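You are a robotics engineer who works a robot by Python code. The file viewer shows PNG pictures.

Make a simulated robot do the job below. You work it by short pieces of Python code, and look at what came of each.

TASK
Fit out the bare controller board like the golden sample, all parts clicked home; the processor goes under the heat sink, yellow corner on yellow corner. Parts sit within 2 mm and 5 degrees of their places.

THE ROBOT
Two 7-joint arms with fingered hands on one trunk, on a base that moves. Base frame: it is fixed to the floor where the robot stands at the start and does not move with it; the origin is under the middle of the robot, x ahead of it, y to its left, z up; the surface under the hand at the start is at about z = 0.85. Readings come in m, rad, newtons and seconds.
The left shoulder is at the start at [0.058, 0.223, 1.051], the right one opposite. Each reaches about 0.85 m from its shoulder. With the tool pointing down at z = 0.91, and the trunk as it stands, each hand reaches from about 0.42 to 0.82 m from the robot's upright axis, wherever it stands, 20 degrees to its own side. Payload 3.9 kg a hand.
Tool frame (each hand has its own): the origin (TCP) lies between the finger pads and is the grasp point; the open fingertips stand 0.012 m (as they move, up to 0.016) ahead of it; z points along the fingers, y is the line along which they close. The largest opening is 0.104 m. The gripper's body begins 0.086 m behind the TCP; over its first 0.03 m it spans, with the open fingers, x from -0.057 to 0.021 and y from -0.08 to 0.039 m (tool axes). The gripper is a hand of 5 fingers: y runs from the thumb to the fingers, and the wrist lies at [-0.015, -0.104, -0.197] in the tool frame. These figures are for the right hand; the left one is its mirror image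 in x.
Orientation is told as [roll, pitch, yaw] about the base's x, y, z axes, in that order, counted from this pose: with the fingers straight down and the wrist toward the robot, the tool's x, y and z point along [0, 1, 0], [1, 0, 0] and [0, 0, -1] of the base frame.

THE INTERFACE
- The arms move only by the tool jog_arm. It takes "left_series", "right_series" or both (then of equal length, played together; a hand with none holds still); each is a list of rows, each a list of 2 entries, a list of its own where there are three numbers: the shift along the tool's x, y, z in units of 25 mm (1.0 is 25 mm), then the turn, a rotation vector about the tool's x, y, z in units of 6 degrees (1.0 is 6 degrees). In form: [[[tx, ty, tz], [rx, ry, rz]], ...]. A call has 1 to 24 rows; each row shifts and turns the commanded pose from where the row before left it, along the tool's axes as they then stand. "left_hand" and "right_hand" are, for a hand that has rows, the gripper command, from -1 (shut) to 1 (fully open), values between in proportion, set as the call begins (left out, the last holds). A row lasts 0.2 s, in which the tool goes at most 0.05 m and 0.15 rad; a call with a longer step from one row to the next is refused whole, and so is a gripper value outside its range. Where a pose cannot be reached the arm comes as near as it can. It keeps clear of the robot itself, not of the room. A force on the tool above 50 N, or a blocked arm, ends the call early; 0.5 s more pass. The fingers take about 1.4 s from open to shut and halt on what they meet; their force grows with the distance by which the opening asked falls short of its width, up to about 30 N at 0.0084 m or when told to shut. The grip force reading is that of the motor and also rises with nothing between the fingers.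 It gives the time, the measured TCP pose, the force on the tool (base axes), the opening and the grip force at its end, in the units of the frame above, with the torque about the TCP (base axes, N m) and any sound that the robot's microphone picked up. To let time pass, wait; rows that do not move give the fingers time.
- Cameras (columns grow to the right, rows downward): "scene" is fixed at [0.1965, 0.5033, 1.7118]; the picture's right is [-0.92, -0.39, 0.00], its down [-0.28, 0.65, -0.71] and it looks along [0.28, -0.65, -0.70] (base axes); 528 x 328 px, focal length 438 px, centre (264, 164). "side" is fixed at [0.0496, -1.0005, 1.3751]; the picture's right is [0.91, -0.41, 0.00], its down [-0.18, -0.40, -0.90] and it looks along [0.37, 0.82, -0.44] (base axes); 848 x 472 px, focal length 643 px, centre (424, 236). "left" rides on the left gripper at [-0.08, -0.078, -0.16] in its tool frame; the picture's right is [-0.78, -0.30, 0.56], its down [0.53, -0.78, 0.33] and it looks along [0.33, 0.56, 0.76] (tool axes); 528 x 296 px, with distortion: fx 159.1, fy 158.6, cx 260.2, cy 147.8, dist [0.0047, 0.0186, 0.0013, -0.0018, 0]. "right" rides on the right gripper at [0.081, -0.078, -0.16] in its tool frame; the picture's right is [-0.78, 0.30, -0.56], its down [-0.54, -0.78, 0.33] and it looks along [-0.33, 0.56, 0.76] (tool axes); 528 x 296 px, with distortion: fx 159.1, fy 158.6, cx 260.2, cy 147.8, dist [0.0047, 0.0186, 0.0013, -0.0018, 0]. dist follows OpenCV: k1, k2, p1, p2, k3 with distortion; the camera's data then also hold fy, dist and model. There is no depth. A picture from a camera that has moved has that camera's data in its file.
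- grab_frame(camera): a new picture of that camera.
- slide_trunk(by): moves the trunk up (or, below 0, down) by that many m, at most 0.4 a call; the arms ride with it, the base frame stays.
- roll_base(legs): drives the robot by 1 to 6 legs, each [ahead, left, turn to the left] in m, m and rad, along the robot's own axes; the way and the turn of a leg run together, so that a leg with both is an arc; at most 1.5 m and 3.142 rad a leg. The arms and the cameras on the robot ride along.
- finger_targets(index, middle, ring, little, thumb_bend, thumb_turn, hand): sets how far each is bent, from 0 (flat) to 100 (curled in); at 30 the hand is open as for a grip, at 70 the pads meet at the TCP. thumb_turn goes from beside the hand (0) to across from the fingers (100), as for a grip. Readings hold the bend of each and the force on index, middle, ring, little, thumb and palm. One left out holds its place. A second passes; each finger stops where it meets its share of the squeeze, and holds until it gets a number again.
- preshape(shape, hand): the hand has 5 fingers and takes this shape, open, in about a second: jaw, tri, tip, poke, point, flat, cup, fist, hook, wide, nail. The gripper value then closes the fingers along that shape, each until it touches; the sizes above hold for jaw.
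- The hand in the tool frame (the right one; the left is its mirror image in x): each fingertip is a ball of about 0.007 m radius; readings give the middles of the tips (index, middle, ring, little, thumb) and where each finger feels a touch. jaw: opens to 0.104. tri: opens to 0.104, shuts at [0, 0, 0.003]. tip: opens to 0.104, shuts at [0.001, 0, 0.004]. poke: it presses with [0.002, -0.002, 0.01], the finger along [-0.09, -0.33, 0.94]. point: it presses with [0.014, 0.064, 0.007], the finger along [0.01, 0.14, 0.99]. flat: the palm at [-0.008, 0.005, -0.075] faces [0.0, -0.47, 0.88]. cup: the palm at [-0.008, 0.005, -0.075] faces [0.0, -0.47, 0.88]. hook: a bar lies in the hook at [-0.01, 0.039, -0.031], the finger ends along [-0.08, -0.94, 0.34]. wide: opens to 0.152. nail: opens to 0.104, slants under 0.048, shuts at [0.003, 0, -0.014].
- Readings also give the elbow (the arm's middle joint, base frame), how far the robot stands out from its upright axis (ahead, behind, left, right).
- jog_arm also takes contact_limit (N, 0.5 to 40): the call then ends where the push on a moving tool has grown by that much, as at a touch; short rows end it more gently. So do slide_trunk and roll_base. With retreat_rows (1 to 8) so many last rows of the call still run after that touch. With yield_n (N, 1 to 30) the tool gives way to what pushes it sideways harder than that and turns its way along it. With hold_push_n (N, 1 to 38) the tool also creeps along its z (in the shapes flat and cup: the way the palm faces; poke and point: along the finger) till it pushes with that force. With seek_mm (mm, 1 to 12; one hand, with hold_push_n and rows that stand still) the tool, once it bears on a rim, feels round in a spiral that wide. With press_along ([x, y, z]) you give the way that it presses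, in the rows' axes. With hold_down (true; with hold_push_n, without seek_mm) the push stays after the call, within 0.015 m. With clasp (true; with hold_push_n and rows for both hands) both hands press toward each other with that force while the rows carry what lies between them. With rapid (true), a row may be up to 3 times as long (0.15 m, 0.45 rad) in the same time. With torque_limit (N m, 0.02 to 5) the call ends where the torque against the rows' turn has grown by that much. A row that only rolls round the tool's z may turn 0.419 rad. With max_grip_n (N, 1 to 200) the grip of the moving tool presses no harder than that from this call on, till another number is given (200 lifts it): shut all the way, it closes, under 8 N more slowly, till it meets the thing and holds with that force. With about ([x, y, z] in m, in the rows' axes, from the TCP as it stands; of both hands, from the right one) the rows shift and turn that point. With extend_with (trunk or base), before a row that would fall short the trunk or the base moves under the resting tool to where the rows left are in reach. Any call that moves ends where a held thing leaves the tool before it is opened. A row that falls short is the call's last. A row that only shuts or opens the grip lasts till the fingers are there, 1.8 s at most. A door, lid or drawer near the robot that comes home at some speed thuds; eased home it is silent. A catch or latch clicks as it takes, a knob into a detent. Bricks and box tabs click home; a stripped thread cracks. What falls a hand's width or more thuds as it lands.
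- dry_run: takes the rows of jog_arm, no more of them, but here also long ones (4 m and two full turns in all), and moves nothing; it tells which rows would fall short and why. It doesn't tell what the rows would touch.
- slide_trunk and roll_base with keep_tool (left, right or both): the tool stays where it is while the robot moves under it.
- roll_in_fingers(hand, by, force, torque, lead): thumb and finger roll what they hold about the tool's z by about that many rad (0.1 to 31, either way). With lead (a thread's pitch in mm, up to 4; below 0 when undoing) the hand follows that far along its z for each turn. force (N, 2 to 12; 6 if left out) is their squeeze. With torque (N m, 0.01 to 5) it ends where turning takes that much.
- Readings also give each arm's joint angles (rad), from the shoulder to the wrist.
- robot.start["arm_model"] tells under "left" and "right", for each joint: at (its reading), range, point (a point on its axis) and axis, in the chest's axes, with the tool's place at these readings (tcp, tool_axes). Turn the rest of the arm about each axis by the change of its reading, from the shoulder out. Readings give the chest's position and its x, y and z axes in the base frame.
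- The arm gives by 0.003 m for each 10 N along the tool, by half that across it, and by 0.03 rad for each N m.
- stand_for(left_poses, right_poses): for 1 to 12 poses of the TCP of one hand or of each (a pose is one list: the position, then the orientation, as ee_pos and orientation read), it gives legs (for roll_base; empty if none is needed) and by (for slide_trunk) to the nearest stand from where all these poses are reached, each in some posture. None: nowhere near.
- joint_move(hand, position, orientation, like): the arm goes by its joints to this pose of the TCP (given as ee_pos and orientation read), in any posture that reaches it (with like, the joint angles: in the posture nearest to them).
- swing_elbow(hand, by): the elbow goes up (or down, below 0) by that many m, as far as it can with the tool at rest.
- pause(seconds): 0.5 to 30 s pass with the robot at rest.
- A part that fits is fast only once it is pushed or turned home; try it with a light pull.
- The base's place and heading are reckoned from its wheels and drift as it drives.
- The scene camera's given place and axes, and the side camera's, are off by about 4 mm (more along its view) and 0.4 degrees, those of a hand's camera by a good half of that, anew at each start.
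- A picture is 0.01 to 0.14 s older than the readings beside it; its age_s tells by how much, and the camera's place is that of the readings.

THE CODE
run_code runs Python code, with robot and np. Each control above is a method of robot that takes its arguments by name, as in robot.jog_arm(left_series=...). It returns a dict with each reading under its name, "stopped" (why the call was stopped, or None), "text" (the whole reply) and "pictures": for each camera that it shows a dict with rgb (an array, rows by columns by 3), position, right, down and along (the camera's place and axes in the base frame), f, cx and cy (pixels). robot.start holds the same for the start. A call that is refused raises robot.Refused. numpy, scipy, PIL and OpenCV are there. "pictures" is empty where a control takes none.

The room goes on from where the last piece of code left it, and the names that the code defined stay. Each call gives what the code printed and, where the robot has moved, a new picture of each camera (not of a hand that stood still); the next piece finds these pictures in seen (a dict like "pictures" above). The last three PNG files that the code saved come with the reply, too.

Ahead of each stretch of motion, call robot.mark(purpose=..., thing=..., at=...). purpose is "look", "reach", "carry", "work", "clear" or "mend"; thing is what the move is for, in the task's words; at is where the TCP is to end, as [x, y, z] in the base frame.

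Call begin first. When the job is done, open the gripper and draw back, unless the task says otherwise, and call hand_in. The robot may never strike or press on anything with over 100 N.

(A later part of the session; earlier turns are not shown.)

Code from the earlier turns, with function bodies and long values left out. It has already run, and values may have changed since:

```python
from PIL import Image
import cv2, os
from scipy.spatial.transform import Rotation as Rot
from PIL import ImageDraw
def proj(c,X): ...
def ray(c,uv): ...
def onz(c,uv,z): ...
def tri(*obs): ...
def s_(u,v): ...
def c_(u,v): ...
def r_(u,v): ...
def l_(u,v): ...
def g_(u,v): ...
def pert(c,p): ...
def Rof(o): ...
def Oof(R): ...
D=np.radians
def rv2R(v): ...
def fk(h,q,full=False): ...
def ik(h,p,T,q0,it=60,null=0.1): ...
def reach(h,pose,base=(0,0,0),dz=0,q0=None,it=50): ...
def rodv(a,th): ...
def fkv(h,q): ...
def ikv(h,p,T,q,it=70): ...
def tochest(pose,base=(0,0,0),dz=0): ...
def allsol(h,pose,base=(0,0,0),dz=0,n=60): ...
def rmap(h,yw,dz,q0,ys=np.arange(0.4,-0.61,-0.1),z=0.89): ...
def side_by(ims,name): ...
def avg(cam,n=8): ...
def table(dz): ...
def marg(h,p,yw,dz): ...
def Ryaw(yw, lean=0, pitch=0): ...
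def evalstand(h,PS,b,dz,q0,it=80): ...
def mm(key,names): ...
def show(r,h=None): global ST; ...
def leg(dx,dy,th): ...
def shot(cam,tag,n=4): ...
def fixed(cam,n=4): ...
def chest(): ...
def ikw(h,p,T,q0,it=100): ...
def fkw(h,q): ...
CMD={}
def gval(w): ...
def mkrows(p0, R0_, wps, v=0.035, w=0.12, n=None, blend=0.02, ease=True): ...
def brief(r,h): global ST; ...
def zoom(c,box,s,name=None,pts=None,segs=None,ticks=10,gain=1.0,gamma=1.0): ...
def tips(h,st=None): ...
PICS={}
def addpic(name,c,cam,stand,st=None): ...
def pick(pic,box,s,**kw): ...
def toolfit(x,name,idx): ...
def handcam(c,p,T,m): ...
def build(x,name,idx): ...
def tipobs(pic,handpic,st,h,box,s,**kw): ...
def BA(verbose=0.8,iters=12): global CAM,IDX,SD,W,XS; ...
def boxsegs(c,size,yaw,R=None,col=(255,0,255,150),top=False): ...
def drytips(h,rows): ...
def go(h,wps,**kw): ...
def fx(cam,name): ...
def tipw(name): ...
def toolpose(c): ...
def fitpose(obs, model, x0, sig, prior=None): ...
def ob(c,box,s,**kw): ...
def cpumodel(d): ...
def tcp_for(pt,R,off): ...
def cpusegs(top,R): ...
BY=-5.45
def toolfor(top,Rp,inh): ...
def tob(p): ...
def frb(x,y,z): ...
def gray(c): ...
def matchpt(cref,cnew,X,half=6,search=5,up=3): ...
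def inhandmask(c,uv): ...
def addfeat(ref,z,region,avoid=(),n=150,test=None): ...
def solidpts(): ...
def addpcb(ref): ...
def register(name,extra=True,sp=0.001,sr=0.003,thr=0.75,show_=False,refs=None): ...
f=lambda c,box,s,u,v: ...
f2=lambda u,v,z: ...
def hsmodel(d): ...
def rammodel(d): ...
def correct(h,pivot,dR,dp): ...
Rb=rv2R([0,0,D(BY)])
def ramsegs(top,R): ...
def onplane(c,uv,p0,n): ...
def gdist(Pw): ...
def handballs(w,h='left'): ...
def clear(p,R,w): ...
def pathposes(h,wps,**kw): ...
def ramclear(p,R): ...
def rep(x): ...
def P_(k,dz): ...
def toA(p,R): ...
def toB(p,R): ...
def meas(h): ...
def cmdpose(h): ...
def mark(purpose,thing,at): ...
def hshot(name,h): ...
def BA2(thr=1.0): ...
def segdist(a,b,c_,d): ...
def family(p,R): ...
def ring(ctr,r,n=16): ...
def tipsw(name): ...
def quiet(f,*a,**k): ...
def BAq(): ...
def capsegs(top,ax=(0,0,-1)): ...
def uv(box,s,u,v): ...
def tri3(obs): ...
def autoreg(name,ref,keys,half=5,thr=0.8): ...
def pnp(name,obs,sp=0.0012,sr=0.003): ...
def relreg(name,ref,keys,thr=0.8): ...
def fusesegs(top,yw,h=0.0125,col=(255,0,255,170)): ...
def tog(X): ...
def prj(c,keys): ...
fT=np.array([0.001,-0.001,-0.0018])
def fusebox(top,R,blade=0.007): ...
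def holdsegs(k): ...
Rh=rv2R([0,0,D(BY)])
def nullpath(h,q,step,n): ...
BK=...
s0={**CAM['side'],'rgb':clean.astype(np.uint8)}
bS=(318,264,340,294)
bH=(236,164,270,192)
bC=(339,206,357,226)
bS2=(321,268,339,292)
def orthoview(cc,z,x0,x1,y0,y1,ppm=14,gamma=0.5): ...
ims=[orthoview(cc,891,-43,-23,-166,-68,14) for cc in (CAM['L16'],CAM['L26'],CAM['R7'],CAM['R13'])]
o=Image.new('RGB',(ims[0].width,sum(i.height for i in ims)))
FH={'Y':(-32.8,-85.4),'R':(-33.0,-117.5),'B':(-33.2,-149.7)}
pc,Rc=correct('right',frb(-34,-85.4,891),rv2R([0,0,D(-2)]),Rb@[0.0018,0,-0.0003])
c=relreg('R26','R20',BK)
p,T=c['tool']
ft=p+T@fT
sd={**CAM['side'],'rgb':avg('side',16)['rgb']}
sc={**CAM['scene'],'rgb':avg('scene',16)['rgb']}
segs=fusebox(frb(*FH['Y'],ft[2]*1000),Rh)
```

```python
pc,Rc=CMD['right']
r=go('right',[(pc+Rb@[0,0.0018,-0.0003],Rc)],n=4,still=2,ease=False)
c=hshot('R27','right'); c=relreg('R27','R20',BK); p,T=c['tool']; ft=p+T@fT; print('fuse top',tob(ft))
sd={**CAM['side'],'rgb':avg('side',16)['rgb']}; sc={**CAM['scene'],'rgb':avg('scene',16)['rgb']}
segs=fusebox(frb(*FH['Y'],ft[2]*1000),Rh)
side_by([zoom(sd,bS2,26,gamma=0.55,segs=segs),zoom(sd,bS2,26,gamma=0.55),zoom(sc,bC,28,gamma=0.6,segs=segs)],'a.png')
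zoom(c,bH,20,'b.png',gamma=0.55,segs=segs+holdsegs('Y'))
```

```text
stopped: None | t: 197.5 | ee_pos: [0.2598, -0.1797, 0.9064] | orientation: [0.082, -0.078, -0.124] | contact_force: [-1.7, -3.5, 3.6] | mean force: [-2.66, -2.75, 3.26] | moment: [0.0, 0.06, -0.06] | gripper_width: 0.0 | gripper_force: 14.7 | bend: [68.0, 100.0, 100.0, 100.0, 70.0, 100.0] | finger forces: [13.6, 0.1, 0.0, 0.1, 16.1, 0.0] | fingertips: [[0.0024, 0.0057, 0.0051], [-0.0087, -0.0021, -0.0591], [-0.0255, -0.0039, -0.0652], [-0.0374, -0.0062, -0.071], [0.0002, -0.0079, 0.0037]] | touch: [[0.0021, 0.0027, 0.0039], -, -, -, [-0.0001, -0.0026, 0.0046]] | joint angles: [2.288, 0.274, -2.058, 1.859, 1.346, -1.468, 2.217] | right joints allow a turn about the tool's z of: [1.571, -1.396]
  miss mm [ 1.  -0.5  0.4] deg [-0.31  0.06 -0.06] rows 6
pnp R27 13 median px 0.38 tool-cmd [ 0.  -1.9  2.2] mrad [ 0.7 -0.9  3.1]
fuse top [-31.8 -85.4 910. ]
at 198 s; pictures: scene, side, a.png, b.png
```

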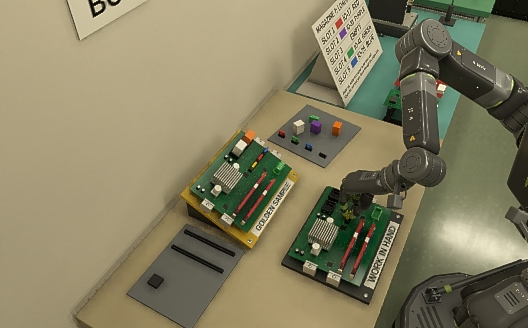

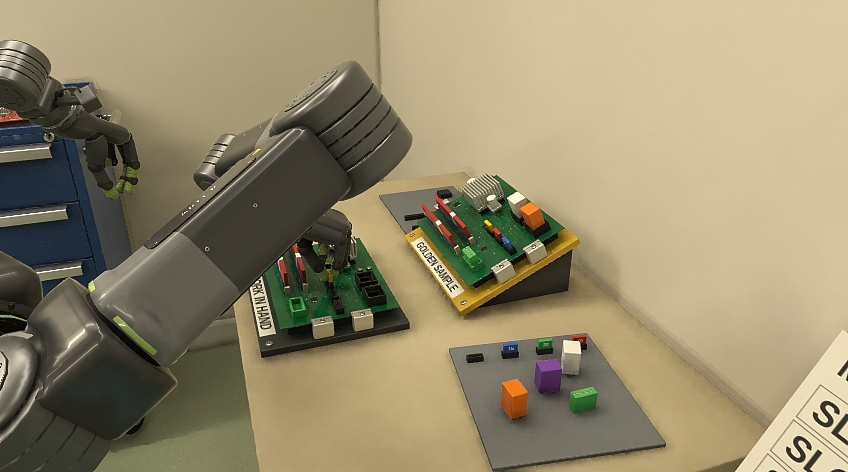

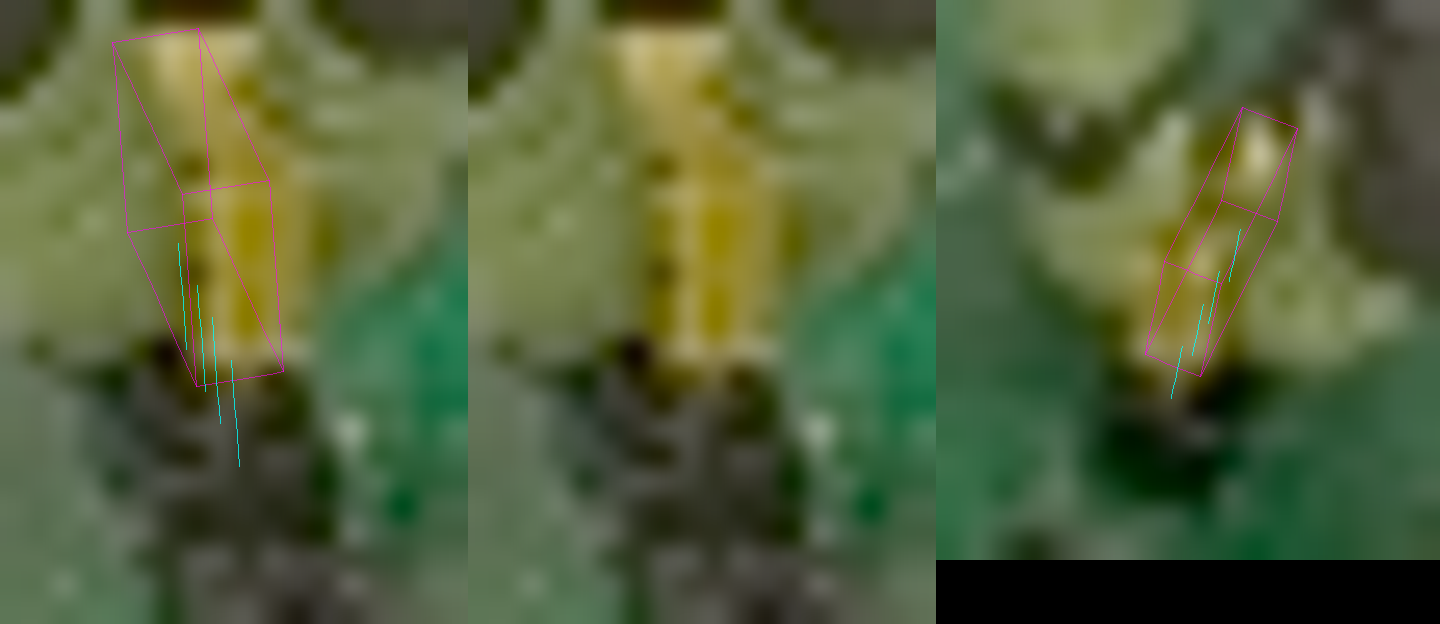

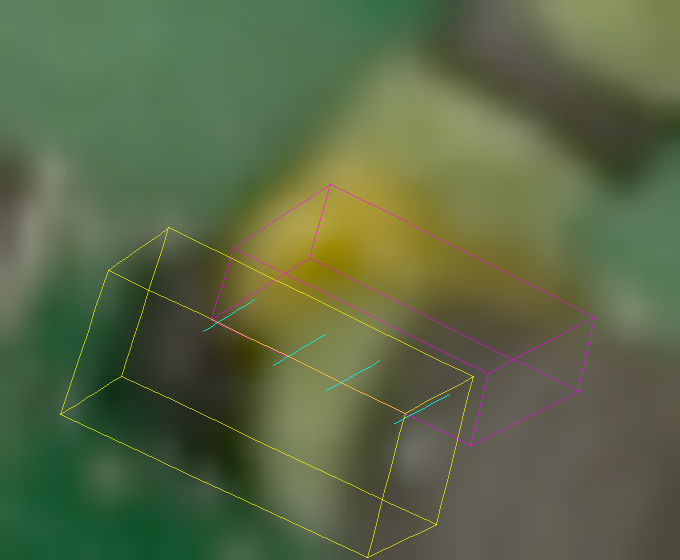

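```python
pc,Rc=CMD['right']
mark('mend','yellow fuse',pc+[0,0,0.004])
r=go('right',[(pc+Rb@[-0.0004,-0.0008,0.0048],Rc)],n=3,still=1)
c=hshot('R28','right'); c=relreg('R28','R20',BK); p,T=c['tool']; ft=p+T@fT; print('fuse top',tob(ft))
sd={**CAM['side'],'rgb':avg('side',40)['rgb']}; sc={**CAM['scene'],'rgb':avg('scene',40)['rgb']}; c={**c,'rgb':avg('right',40)['rgb']}
bS2=(321,265,339,291)
segs=fusebox(frb(*FH['Y'],ft[2]*1000),Rh,0.0065)
side_by([zoom(sd,bS2,36,gamma=0.55,segs=segs),zoom(sd,bS2,36,gamma=0.55)],'a.png')
side_by([zoom(c,bH,20,gamma=0.55,segs=segs+holdsegs('Y')),zoom(c,bH,20,gamma=0.55)],'b.png')
side_by([zoom(sc,bC,34,gamma=0.6,segs=segs),zoom(sc,bC,34,gamma=0.6)],'c.png')
```

```text
stopped: None | t: 198.4 | ee_pos: [0.2585, -0.1797, 0.911] | orientation: [0.084, -0.078, -0.122] | contact_force: [-0.4, -0.3, -0.2] | moment: [0.03, 0.02, 0.0] | gripper_width: 0.0 | gripper_force: 14.8 | bend: [68.0, 100.0, 100.0, 100.0, 69.0, 100.0] | finger forces: [14.2, 0.1, 0.0, 0.1, 14.2, 0.1] | fingertips: [[0.0024, 0.0057, 0.0051], [-0.0087, -0.0021, -0.0591], [-0.0255, -0.0039, -0.0652], [-0.0374, -0.0062, -0.071], [0.0002, -0.0079, 0.0037]] | touch: [[0.0016, 0.0025, 0.004], -, -, -, [0.0009, -0.0027, 0.0029]] | joint angles: [2.295, 0.276, -2.053, 1.862, 1.349, -1.473, 2.215] | right joints allow a turn about the tool's z of: [1.571, -4.538]
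  miss mm [0.2 0.3 0.2] deg [-0.2   0.04  0.07] rows 4
pnp R28 14 median px 0.2 tool-cmd [0.1 0.9 0.4] mrad [-2.6 -0.1 -1.2]
fuse top [-32.4 -83.4 913. ]
at 198 s; pictures: scene, right, side, a.png, b.png, c.png
```

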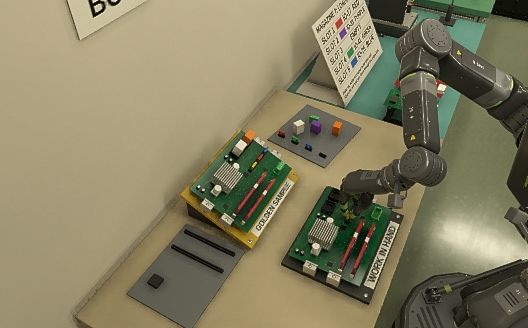

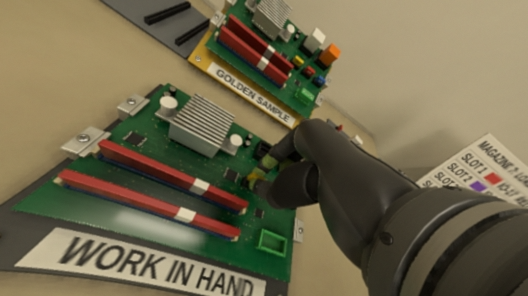

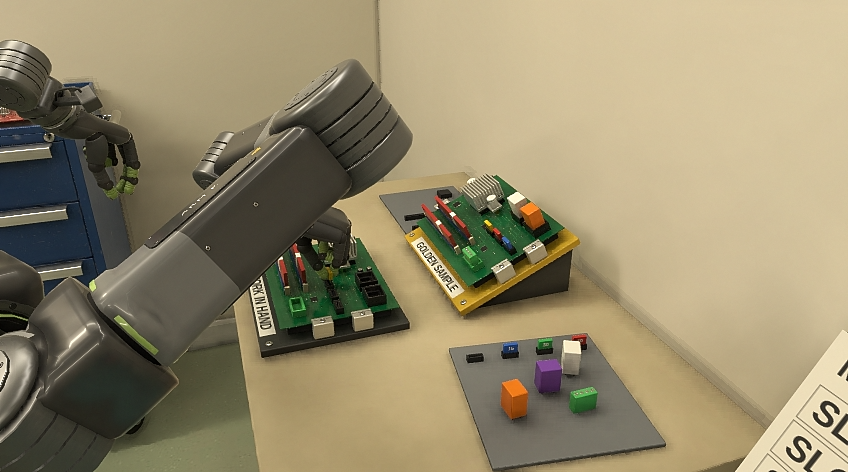

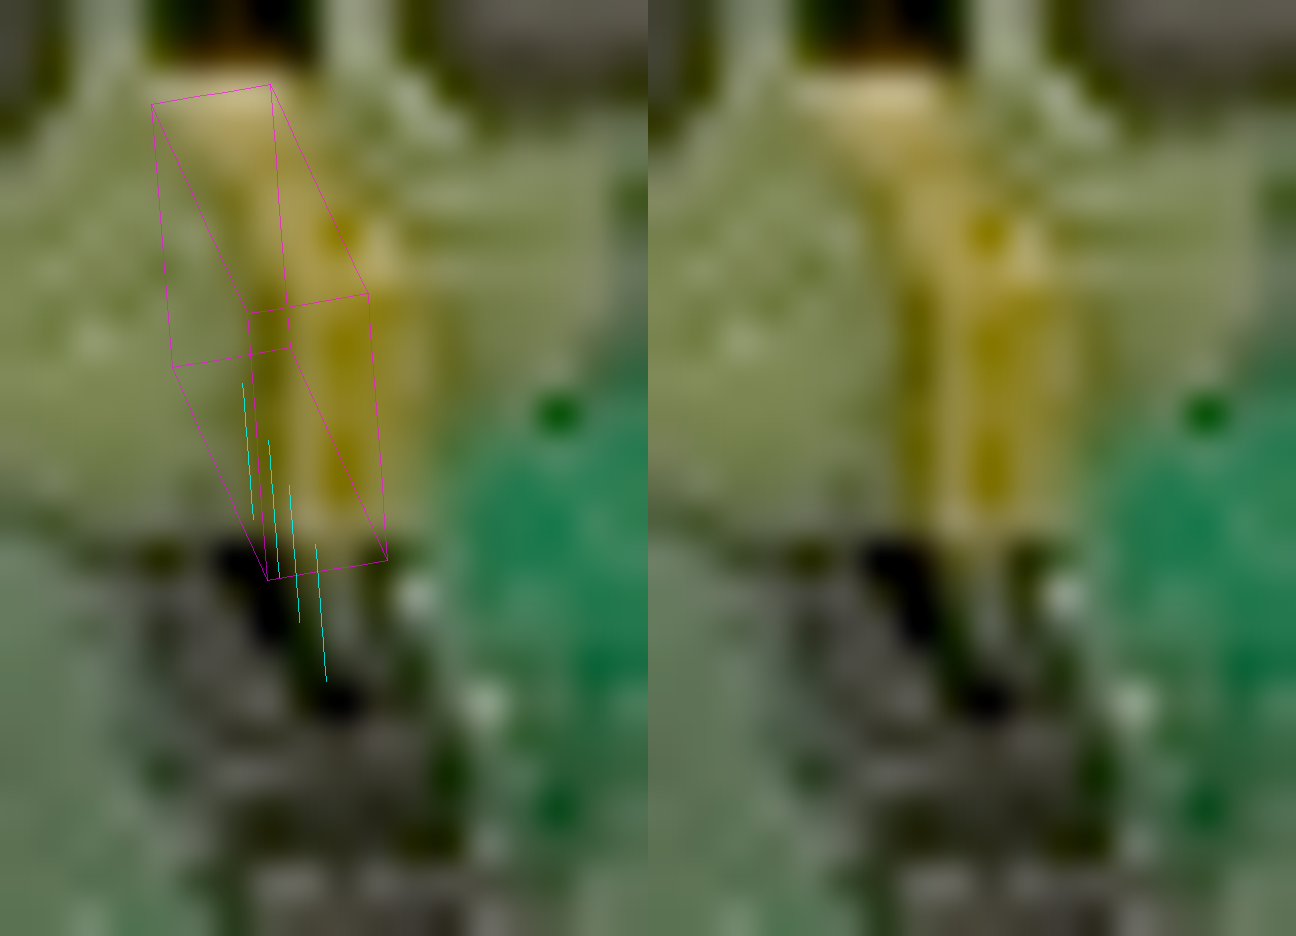

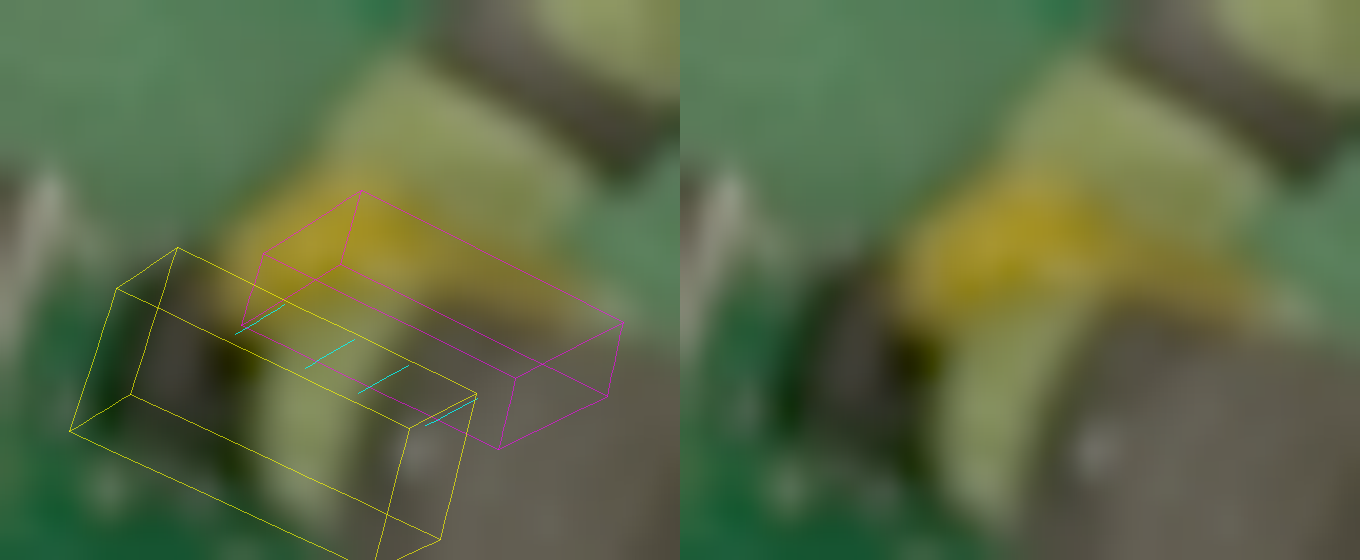

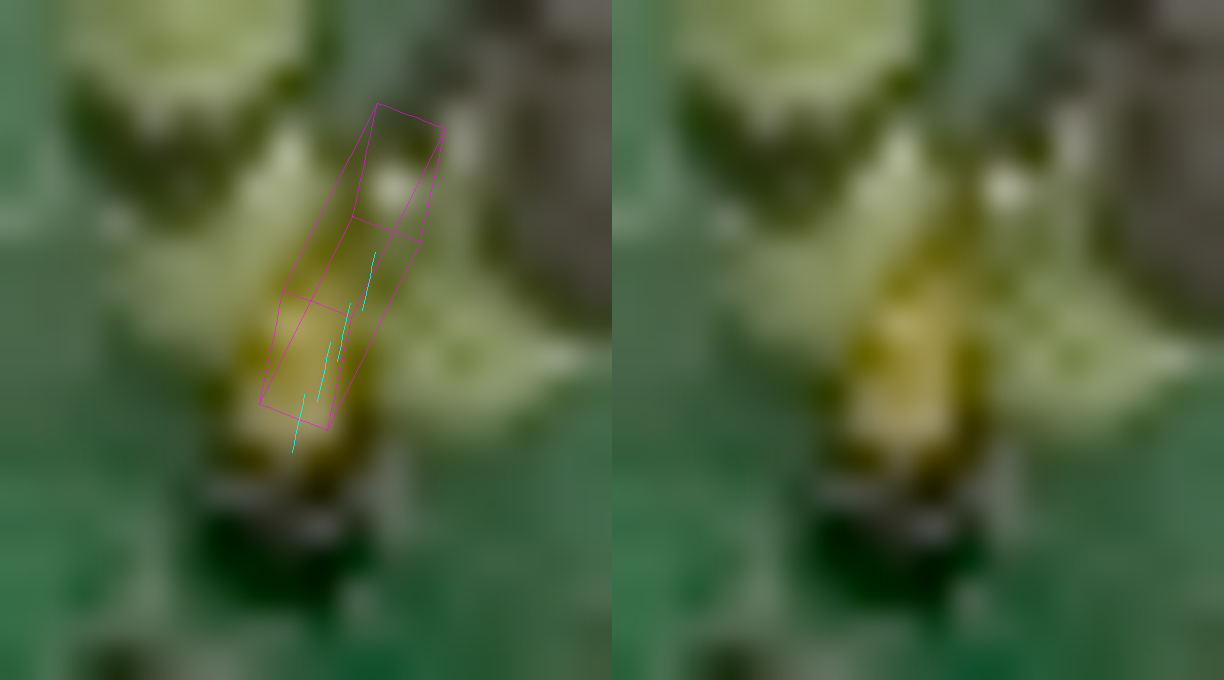

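```python
def fusemodel(d):
    L,t,h=d
    return dict(tF=np.array([0,L/2,0]),tN=np.array([0,-L/2,0]),bN=np.array([0,-L/2,-h]),bF=np.array([0,L/2,-h]),tFp=np.array([t/2,L/2,0]),bFp=np.array([t/2,L/2,-h]),bFm=np.array([-t/2,L/2,-h]),tNp=np.array([t/2,-L/2,0]),blN=np.array([0,-0.0072,-h-0.005]))
def fitfuse(o,k,z):
    x=fitpose(o,fusemodel,np.r_[frb(*FH[k],z),0,0,D(BY),0.019,0.005,0.0125],np.r_[[0.005]*3,[0.15]*3,[0.0002]*3])
    R=rv2R(x[3:6]); print('top',tob(x[:3]),'rot',np.round(np.degrees(Rot.from_matrix(Rh.T@R).as_rotvec()),1),'tips',tob(x[:3]+R@[0,0.0072,-0.019]),tob(x[:3]+R@[0,-0.0072,-0.019]),'mid',tob(x[:3]+R@[0,0,-0.019])-[*FH[k],891])
    return x[:3],R
o=ob(sd,bS2,36,tF=(228,76),tN=(350,283),bN=(345,540),blN=(337,650))+ob(c,bH,20,tFp=(338,168),bFp=(232,235),bFm=(213,308),tNp=(590,295))+ob(sc,bC,34,bF=(290,450),tF=(300,325))
ft,Rf_=fitfuse(o,'Y',913)
segs=fusebox(ft,Rf_,0.0065)
side_by([zoom(sd,bS2,24,gamma=0.55,segs=segs),zoom(c,bH,16,gamma=0.55,segs=segs),zoom(sc,bC,24,gamma=0.6,segs=segs)],'a.png')
```

```text
res [[-0.2, 0.0], [-0.3, 0.3], [0.0, 0.5], [-0.1, -0.4], [-0.2, -0.1], [-0.0, 0.1], [0.0, 0.0], [0.2, -0.3], [-0.3, -0.3], [-0.1, -0.1]]
sd [ 0.3  0.3  0.3 30.1 26.2 23.   0.2  0.2  0.2]
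top [-31.6 -83.6 912.4] rot [1.5 2.2 2.6] tips [-32.6 -75.9 893.6] [-32.  -90.3 893.3] mid [0.5 2.3 2.5]
at 198 s; pictures: a.png
```

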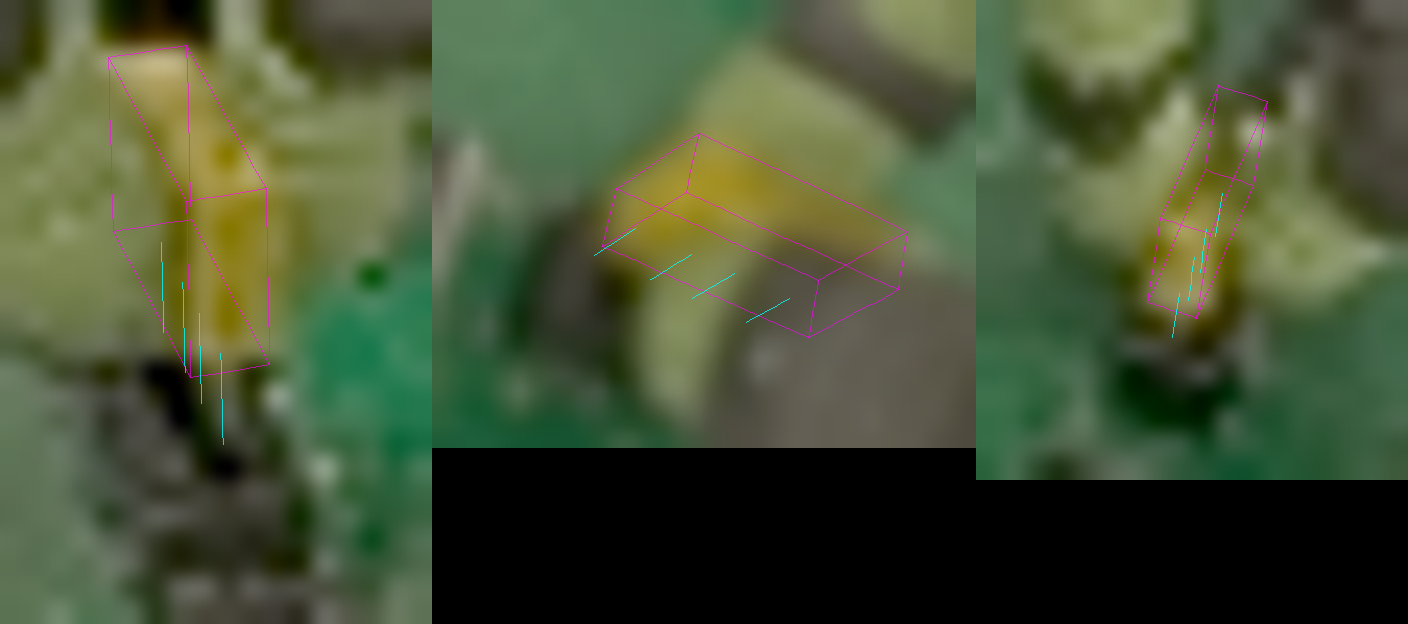

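```python
tip=ft+Rf_@[0,0,-0.019]
dR=rv2R(Rb@np.radians([-0.8,-1.5,-2.6]))
pc,Rc=correct('right',tip,dR,frb(*FH['Y'],891.6)-tip+Rb@[0,0.0003,0])
r=go('right',[(pc,Rc)],n=3,still=1)
def look(name,k,ref='R20',n=30):
    global c,sd,sc,ft
    c=hshot(name,'right'); c=relreg(name,ref,BK); p,T=c['tool']; ft=p+T@fT; print('fuse top by hand pose',tob(ft))
    sd={**CAM['side'],'rgb':avg('side',n)['rgb']}; sc={**CAM['scene'],'rgb':avg('scene',n)['rgb']}; c={**c,'rgb':avg('right',n)['rgb']}
    segs=fusebox(frb(*FH[k],ft[2]*1000),Rh,0.0065)
    side_by([zoom(sd,bS2,36,gamma=0.55),zoom(sd,bS2,36,gamma=0.55,segs=segs)],'a.png')
    side_by([zoom(c,bH,20,gamma=0.55),zoom(c,bH,20,gamma=0.55,segs=segs+holdsegs(k))],'b.png')
    side_by([zoom(sc,bC,34,gamma=0.6),zoom(sc,bC,34,gamma=0.6,segs=segs)],'c.png')
look('R29','Y')
```

```text
stopped: None | t: 199.4 | ee_pos: [0.2569, -0.1815, 0.9093] | orientation: [0.076, -0.105, -0.163] | contact_force: [-0.6, -0.1, 0.0] | moment: [0.02, 0.01, -0.03] | gripper_width: 0.0 | gripper_force: 14.6 | bend: [68.0, 100.0, 100.0, 100.0, 69.0, 100.0] | finger forces: [13.9, 0.0, 0.0, 0.0, 14.4, 0.0] | fingertips: [[0.0024, 0.0057, 0.0051], [-0.0087, -0.0021, -0.0591], [-0.0255, -0.0039, -0.0652], [-0.0374, -0.0062, -0.071], [0.0002, -0.0079, 0.0037]] | touch: [[0.0017, 0.0018, 0.0041], -, -, -, [0.001, -0.0029, 0.0036]] | joint angles: [2.295, 0.25, -2.059, 1.859, 1.354, -1.51, 2.26] | right joints allow a turn about the tool's z of: [1.222, -4.712]
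  miss mm [-0.3  0.2  0.4] deg [0.04 0.01 0.27] rows 4
pnp R29 14 median px 0.53 tool-cmd [-0.1 -0.5  2. ] mrad [0.1 0.5 0.3]
fuse top by hand pose [-33.6 -86.5 912.7]
at 199 s; pictures: scene, side, a.png, b.png, c.png
```

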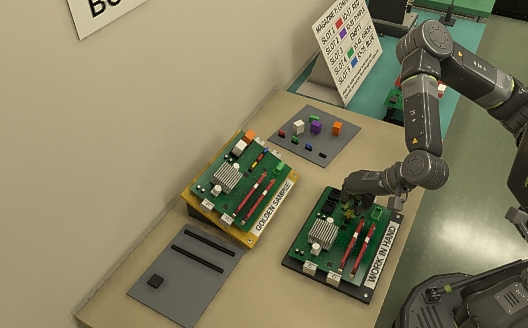

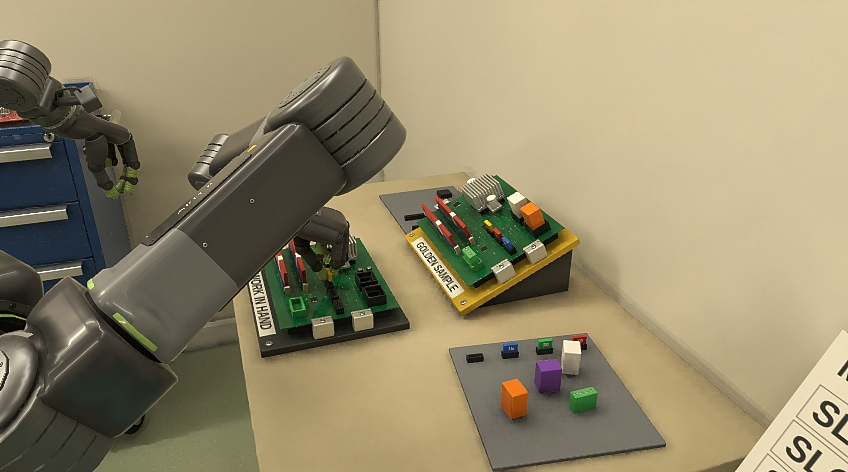

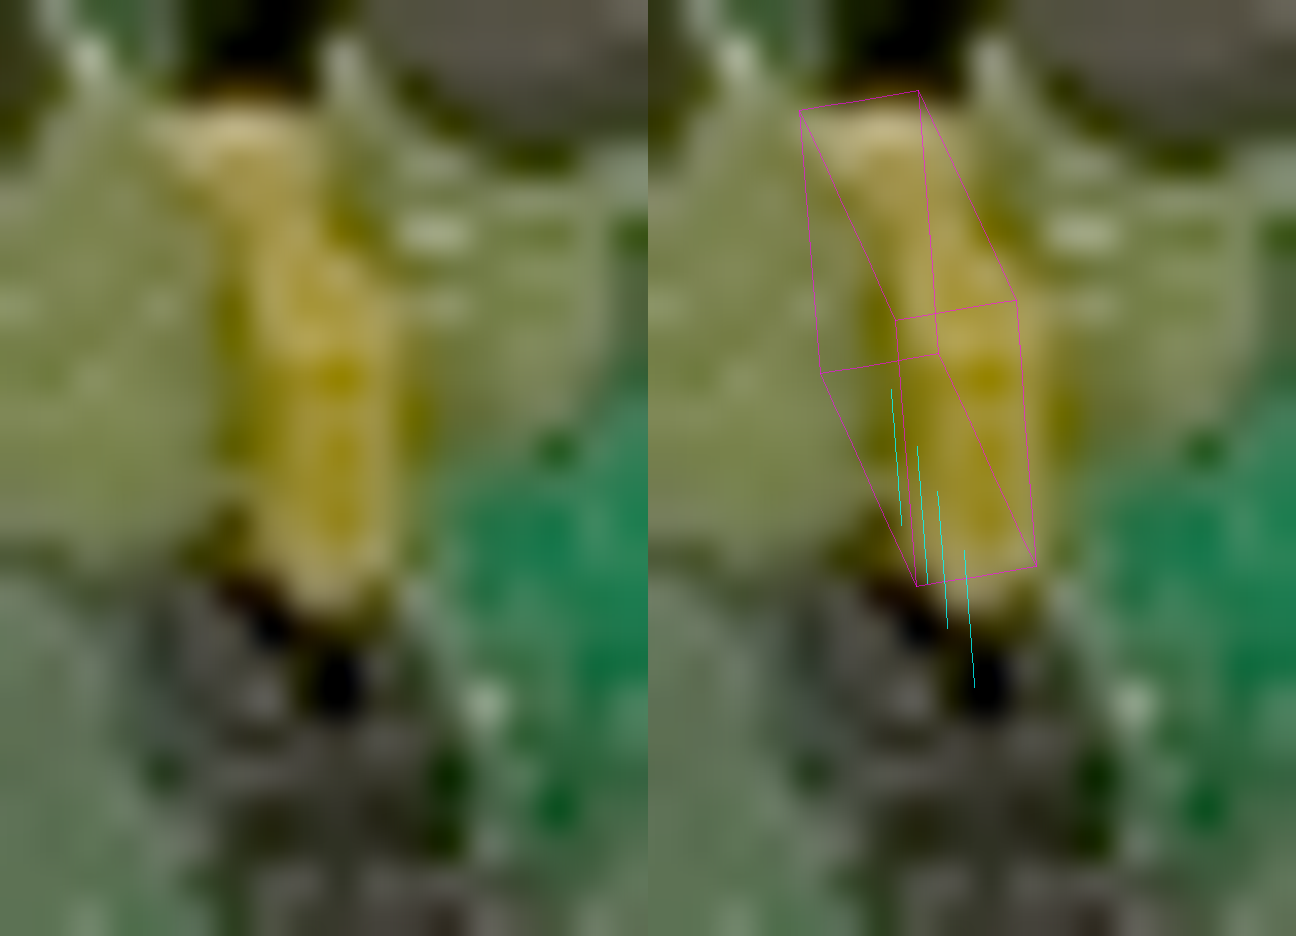

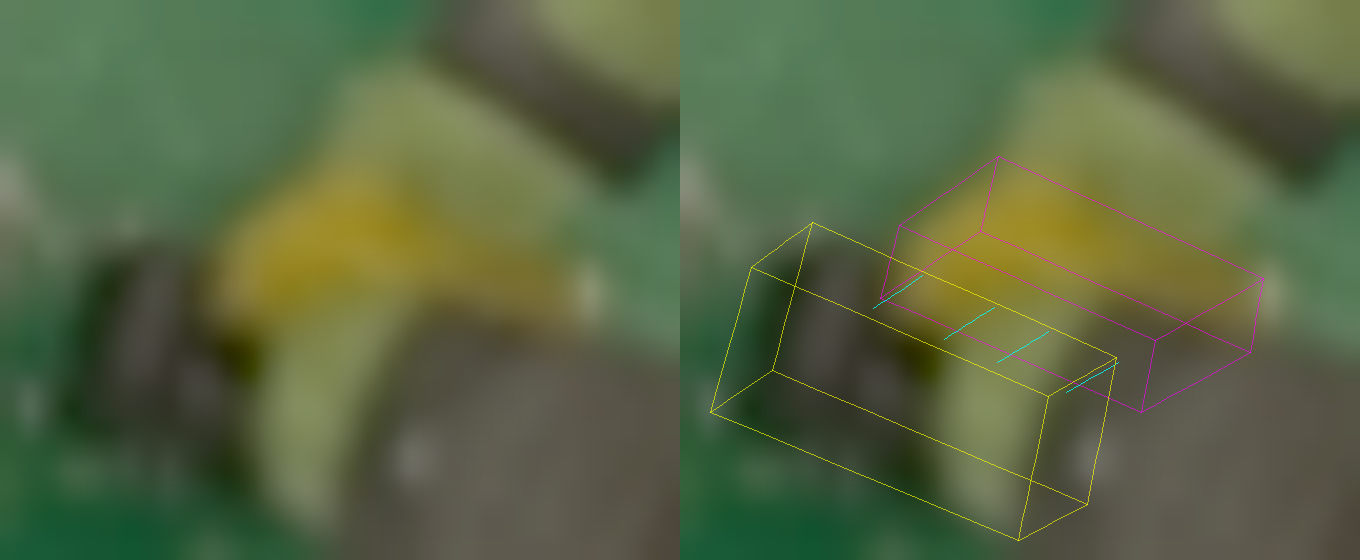

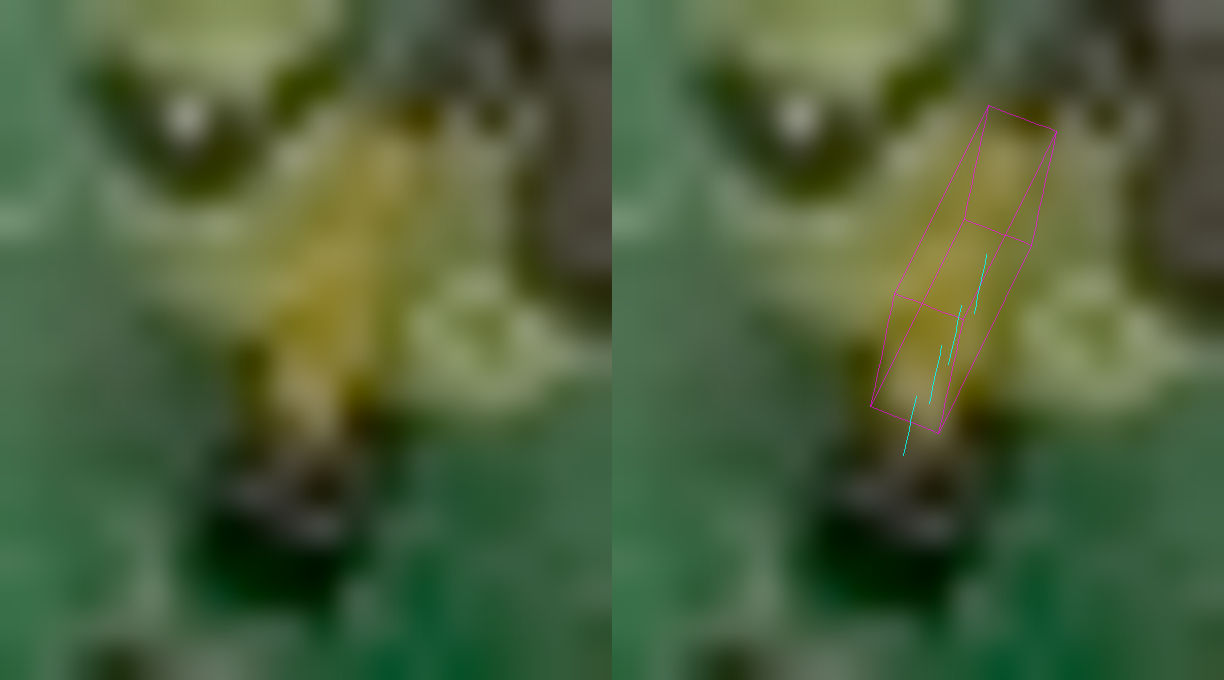

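```python
OCC=[((-27,27),(-27,27),923),((-11,11),(-52,52),897),((-9,9),(-50,-32),914),((-9,9),(32,50),914),((-72,-62),(-79,57),916),((-99,-89),(-79,57),916),((-72,-62),(-87,65),897),((-99,-89),(-87,65),897),((-39,-27),(-163,-72),892),((8,37),(-158,-77),898),((-98,-78),(-151,-111),895),((16,41),(-68,-57),894),((20,43),(51,61),894),((-75,-45),(62,85),889),((-19,11),(62,85),889),((-75,-45),(-185,-162),889),((-19,11),(-185,-162),889)]
def visible(cc,Pb,occ=None):
    o=tob(cc['position']); d=o-Pb; ok=np.ones(len(Pb),bool)
    for (x0,x1),(y0,y1),z1 in (occ or OCC):
        lo=np.array([x0-2,y0-2,880]); hi=np.array([x1+2,y1+2,z1+1])
        t1=(lo-Pb)/d; t2=(hi-Pb)/d; tn=np.minimum(t1,t2).max(1); tf=np.maximum(t1,t2).min(1); ok&=~((tf>np.maximum(tn,0)))
    return ok
gx,gy=np.meshgrid(np.arange(-113,50,0.75),np.arange(-166,66,0.75),indexing='ij'); PB=np.c_[gx.ravel(),gy.ravel(),np.full(gx.size,881.8)]
PW=frb(0,0,881.8)+(PB[:,:1]*Rb[:,0]+PB[:,1:2]*Rb[:,1])/1000
def handmask(cc,u):
    x,y=u[:,0],u[:,1]
    if cc['cam']=='left': x=520-x
    poly=np.array([(238,168),(255,146),(290,112),(325,112),(400,170),(528,185),(528,296),(345,296),(318,225),(272,225),(238,205)],np.int32)
    m=np.zeros((296,528),np.uint8); cv2.fillPoly(m,[poly],1); m=cv2.dilate(m,np.ones((9,9),np.uint8))
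    return m[np.clip(y,0,295).astype(int),np.clip(x,0,527).astype(int)]>0
def ortho_hp(cc,occ=None,blur=0.9):
    u=proj(cc,PW); ok=(u[:,0]>3)&(u[:,0]<525)&(u[:,1]>3)&(u[:,1]<293)&visible(cc,PB,occ)&~handmask(cc,u)
    g=np.log(cc['rgb'].astype(np.float32)@np.array([0.4,0.45,0.15],np.float32)+25); m=(u-0.5).astype(np.float32).reshape(*gx.shape,2)
    im=cv2.remap(g,m[...,0],m[...,1],cv2.INTER_CUBIC); w=ok.reshape(gx.shape).astype(np.float32)
    nb=lambda s:cv2.GaussianBlur(im*w,(0,0),s)/np.maximum(cv2.GaussianBlur(w,(0,0),s),1e-3)
    return (nb(blur/0.75)-nb(4/0.75))*w,w
refs=[ortho_hp(CAM[k],blur=1.2) for k in('L16','L26')]
WREF=refs[0][1]*2+refs[1][1]; REF=(refs[0][0]*2+refs[1][0])/np.maximum(WREF,1e-3); WREF=(WREF>0).astype(np.float32)
def densereg(name,occ=None,verbose=True):
    for it in range(3):
        cc=CAM[name]; im,w=ortho_hp(cc,occ,0.6); obs=[]; H=9;S=4
        for i in range(H+S,gx.shape[0]-H-S,9):
            for j in range(H+S,gx.shape[1]-H-S,9):
                if WREF[i-H:i+H+1,j-H:j+H+1].mean()<0.9 or w[i-H:i+H+1,j-H:j+H+1].mean()<0.9: continue
                t=REF[i-H:i+H+1,j-H:j+H+1]; 
                if t.std()<0.006: continue
                r_=cv2.matchTemplate(im[i-H-S:i+H+S+1,j-H-S:j+H+S+1],t,cv2.TM_CCOEFF_NORMED); a,b=np.unravel_index(r_.argmax(),r_.shape)
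                if r_[a,b]<0.72 or not(0<a<2*S and 0<b<2*S): continue
                sub=lambda p_,q_,s_:0.5*(p_-s_)/(p_-2*q_+s_)
                dx=(a+sub(*r_[a-1:a+2,b])-S)*0.75; dy=(b+sub(*r_[a,b-1:b+2])-S)*0.75
                obs.append((frb(gx[i,j],gy[i,j],881.8),proj(cc,frb(gx[i,j]+dx,gy[i,j]+dy,881.8))))
        if it<2 or not verbose: quiet(pnp,name,obs,0.002,0.004)
        else: pnp(name,obs,0.002,0.004)
    return CAM[name]
for nm in['R20','R21','R22','R23','R24','R25','R26','R27','R28','R29']:
    cc=densereg(nm,verbose=nm in('R20','R28','R29')); p,T=cc['tool']; print(nm,'fuse top by hand',tob(p+T@fT))
im,w=ortho_hp(CAM['R29'],None,0.6)
Image.fromarray(np.clip(128+np.vstack([REF[::-1,::-1],im[::-1,::-1]])*900,0,255).astype(np.uint8)).resize((gx.shape[1]*3,gx.shape[0]*6)).save('a.png')
```

```text
pnp R20 12 median px 0.1 tool-cmd [1.2 1.7 5.1] mrad [-0.1  0.2  0.3]
R20 fuse top by hand [-32.3 -84.2 915.9]
R21 fuse top by hand [-32.2 -84.3 915.9]
R22 fuse top by hand [-33.4 -84.7 914.9]
R23 fuse top by hand [-32.6 -84.9 909.7]
R24 fuse top by hand [-33.3 -85.1 912.8]
R25 fuse top by hand [-32.8 -84.7 908.9]
R26 fuse top by hand [-31.8 -84.8 909.5]
code145:6: RuntimeWarning: divide by zero encountered in divide
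  t1=(lo-Pb)/d; t2=(hi-Pb)/d; tn=np.minimum(t1,t2).max(1); tf=np.maximum(t1,t2).min(1); ok&=~((tf>np.maximum(tn,0)))
R27 fuse top by hand [-31.1 -84.  908.2]
pnp R28 13 median px 0.23 tool-cmd [1.4 3.4 2.8] mrad [-0.6  1.   2.9]
R28 fuse top by hand [-32.4 -82.5 913.5]
pnp R29 12 median px 0.17 tool-cmd [1.  0.6 0. ] mrad [ 0.3 -0.3 -1.2]
R29 fuse top by hand [-32.5 -85.3 910.7]
at 199 s; pictures: a.png
```

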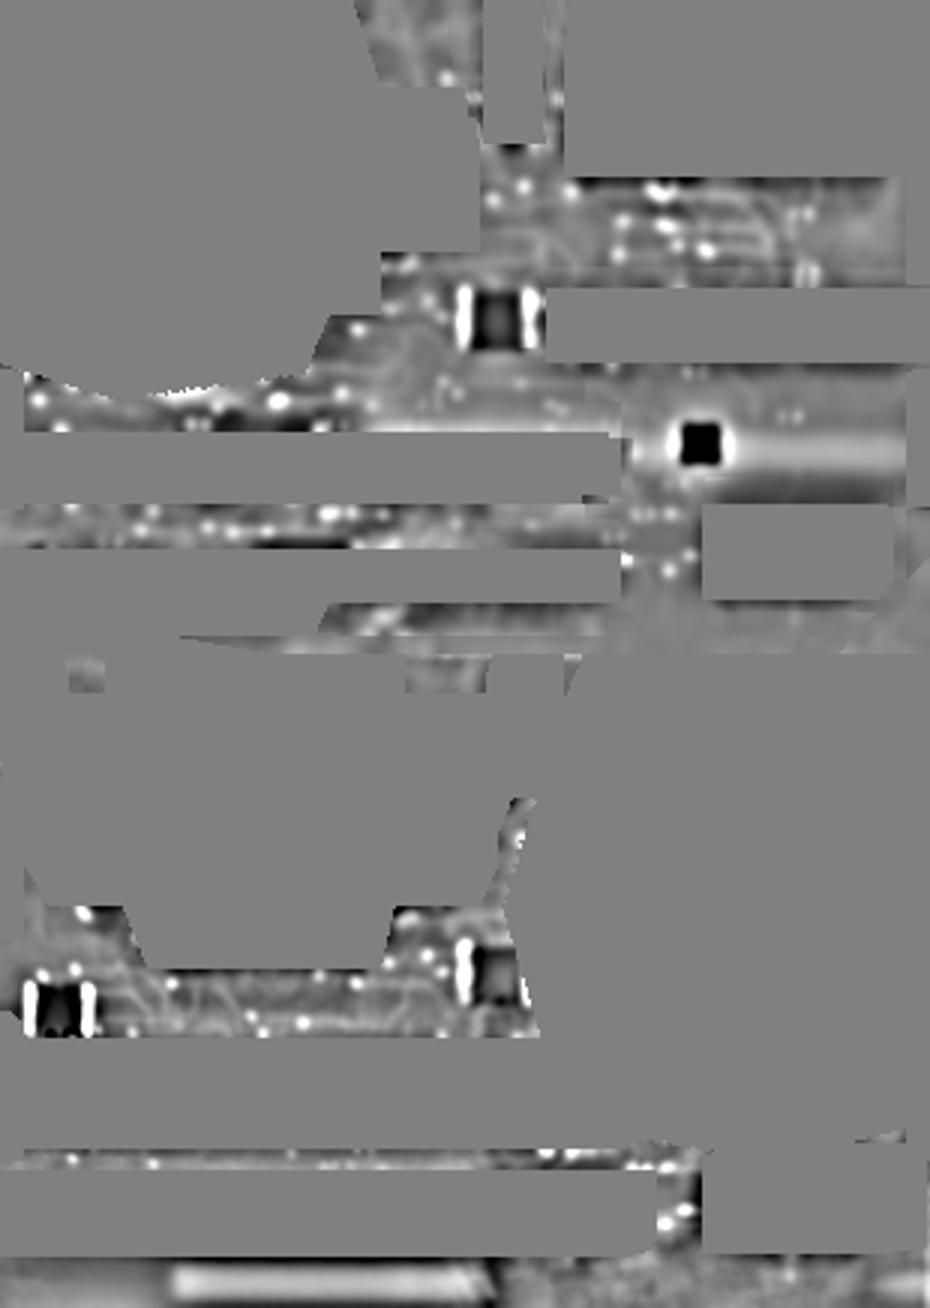

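```python
c={**CAM['R29'],'rgb':c['rgb']}
o=ob(sd,bS2,36,tF=(232,107),tN=(324,338),bN=(334,590))+ob(c,bH,20,tFp=(338,170),bFp=(232,237),bFm=(213,310),tNp=(588,292))+ob(sc,bC,34,bF=(306,438))
ft,Rf_=fitfuse(o,'Y',911.5)
def slotsegs(k,col=(255,255,0,220)):
    P=[frb(FH[k][0]+a,FH[k][1]+b,891) for a,b in[(-1.6,-8.05),(1.6,-8.05),(1.6,8.05),(-1.6,8.05)]]; Q_=[frb(FH[k][0]+a,FH[k][1]+b,891) for a,b in[(-5.5,-12),(5.5,-12),(5.5,12),(-5.5,12)]]
    return [(P[i],P[(i+1)%4],col) for i in range(4)]+[(Q_[i],Q_[(i+1)%4],col) for i in range(4)]
segs=fusebox(ft,Rf_,0.0065)+slotsegs('Y')
side_by([zoom(sd,bS2,24,gamma=0.55,segs=segs),zoom(c,bH,16,gamma=0.55,segs=segs),zoom(sc,bC,24,gamma=0.6,segs=segs)],'a.png')
```

```text
res [[-0.4, 0.1], [-0.0, -0.0], [-0.1, 0.2], [0.0, -0.1], [-0.2, 0.0], [-0.0, -0.0], [0.3, -0.1], [-0.5, -0.1]]
sd [ 0.3  0.2  0.3 29.2 32.7 24.5  0.2  0.2  0.2]
top [-32.4 -85.1 911.5] rot [2.9 1.8 0.9] tips [-33.1 -76.9 892.9] [-32.8 -91.3 892.2] mid [-0.2  1.3  1.6]
at 199 s; pictures: a.png
```

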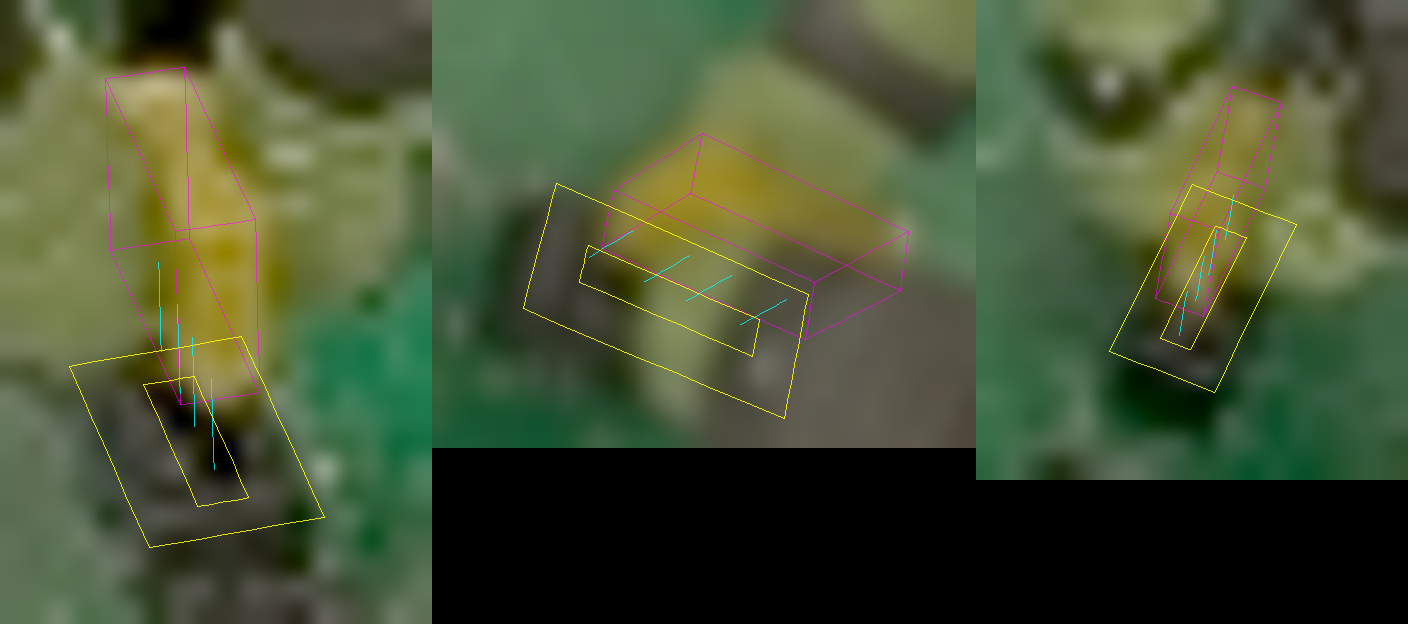

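```python
pc,Rc=correct('right',ft,rv2R(Rb@np.radians([-2.0,-0.5,-0.5])),Rb@[0.0,-0.0004,-0.0005])
mark('work','yellow fuse',pc-[0,0,0.008])
r=go('right',[(pc,Rc),(pc-[0,0,0.011],Rc)],v=0.0016,w=0.02,blend=0.0003,contact_limit=6)
c=hshot('R30','right'); c=densereg('R30'); p,T=c['tool']; print('fuse top by hand',tob(p+T@fT))
sd={**CAM['side'],'rgb':avg('side',12)['rgb']}
segs=fusebox(frb(*FH['Y'],903.3),Rh)
side_by([zoom(sd,bS,22,gamma=0.6,segs=segs),zoom(c,bH,20,gamma=0.55,segs=segs)],'b.png')
```

```text
stopped: stopped in row 8 (right hand): the force on the tool changed by as much as was asked; the commanded pose now lies on the row's line, as far along as the tool got | t: 201.5 | ee_pos: [0.2573, -0.1826, 0.9062] | orientation: [0.042, -0.114, -0.172] | contact_force: [1.8, -0.4, 0.5] | moment: [0.02, -0.01, -0.05] | gripper_width: 0.0 | gripper_force: 15.3 | bend: [69.0, 100.0, 100.0, 100.0, 69.0, 100.0] | finger forces: [16.4, 0.0, 0.0, 0.0, 15.1, 0.1] | fingertips: [[0.0007, 0.005, 0.0038], [-0.0087, -0.0021, -0.0591], [-0.0255, -0.0039, -0.0652], [-0.0374, -0.0062, -0.071], [-0.0001, -0.0096, 0.0023]] | touch: [[0.0018, 0.0019, 0.0044], -, -, -, [0.0008, -0.0044, 0.0032]] | joint angles: [2.286, 0.225, -2.061, 1.836, 1.368, -1.536, 2.248] | right joints allow a turn about the tool's z of: [1.222, -4.712] | stopped in row 8 (right hand): the force on the tool changed by as much as was asked; the commanded pose now lies on the row's line, as far along as the tool got
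  miss mm [ 0.2 -0.4  8.7] deg [0.08 0.16 0.04] rows 11
  cmd now [ 0.2609 -0.1849  0.9063] [  2.34  -6.68 -10.72]
pnp R30 12 median px 0.26 tool-cmd [-0.2  1.7  3.2] mrad [-0.6  0.5  4.7]
fuse top by hand [-34.  -84.8 911.3]
at 202 s; pictures: scene, right, side, b.png
```

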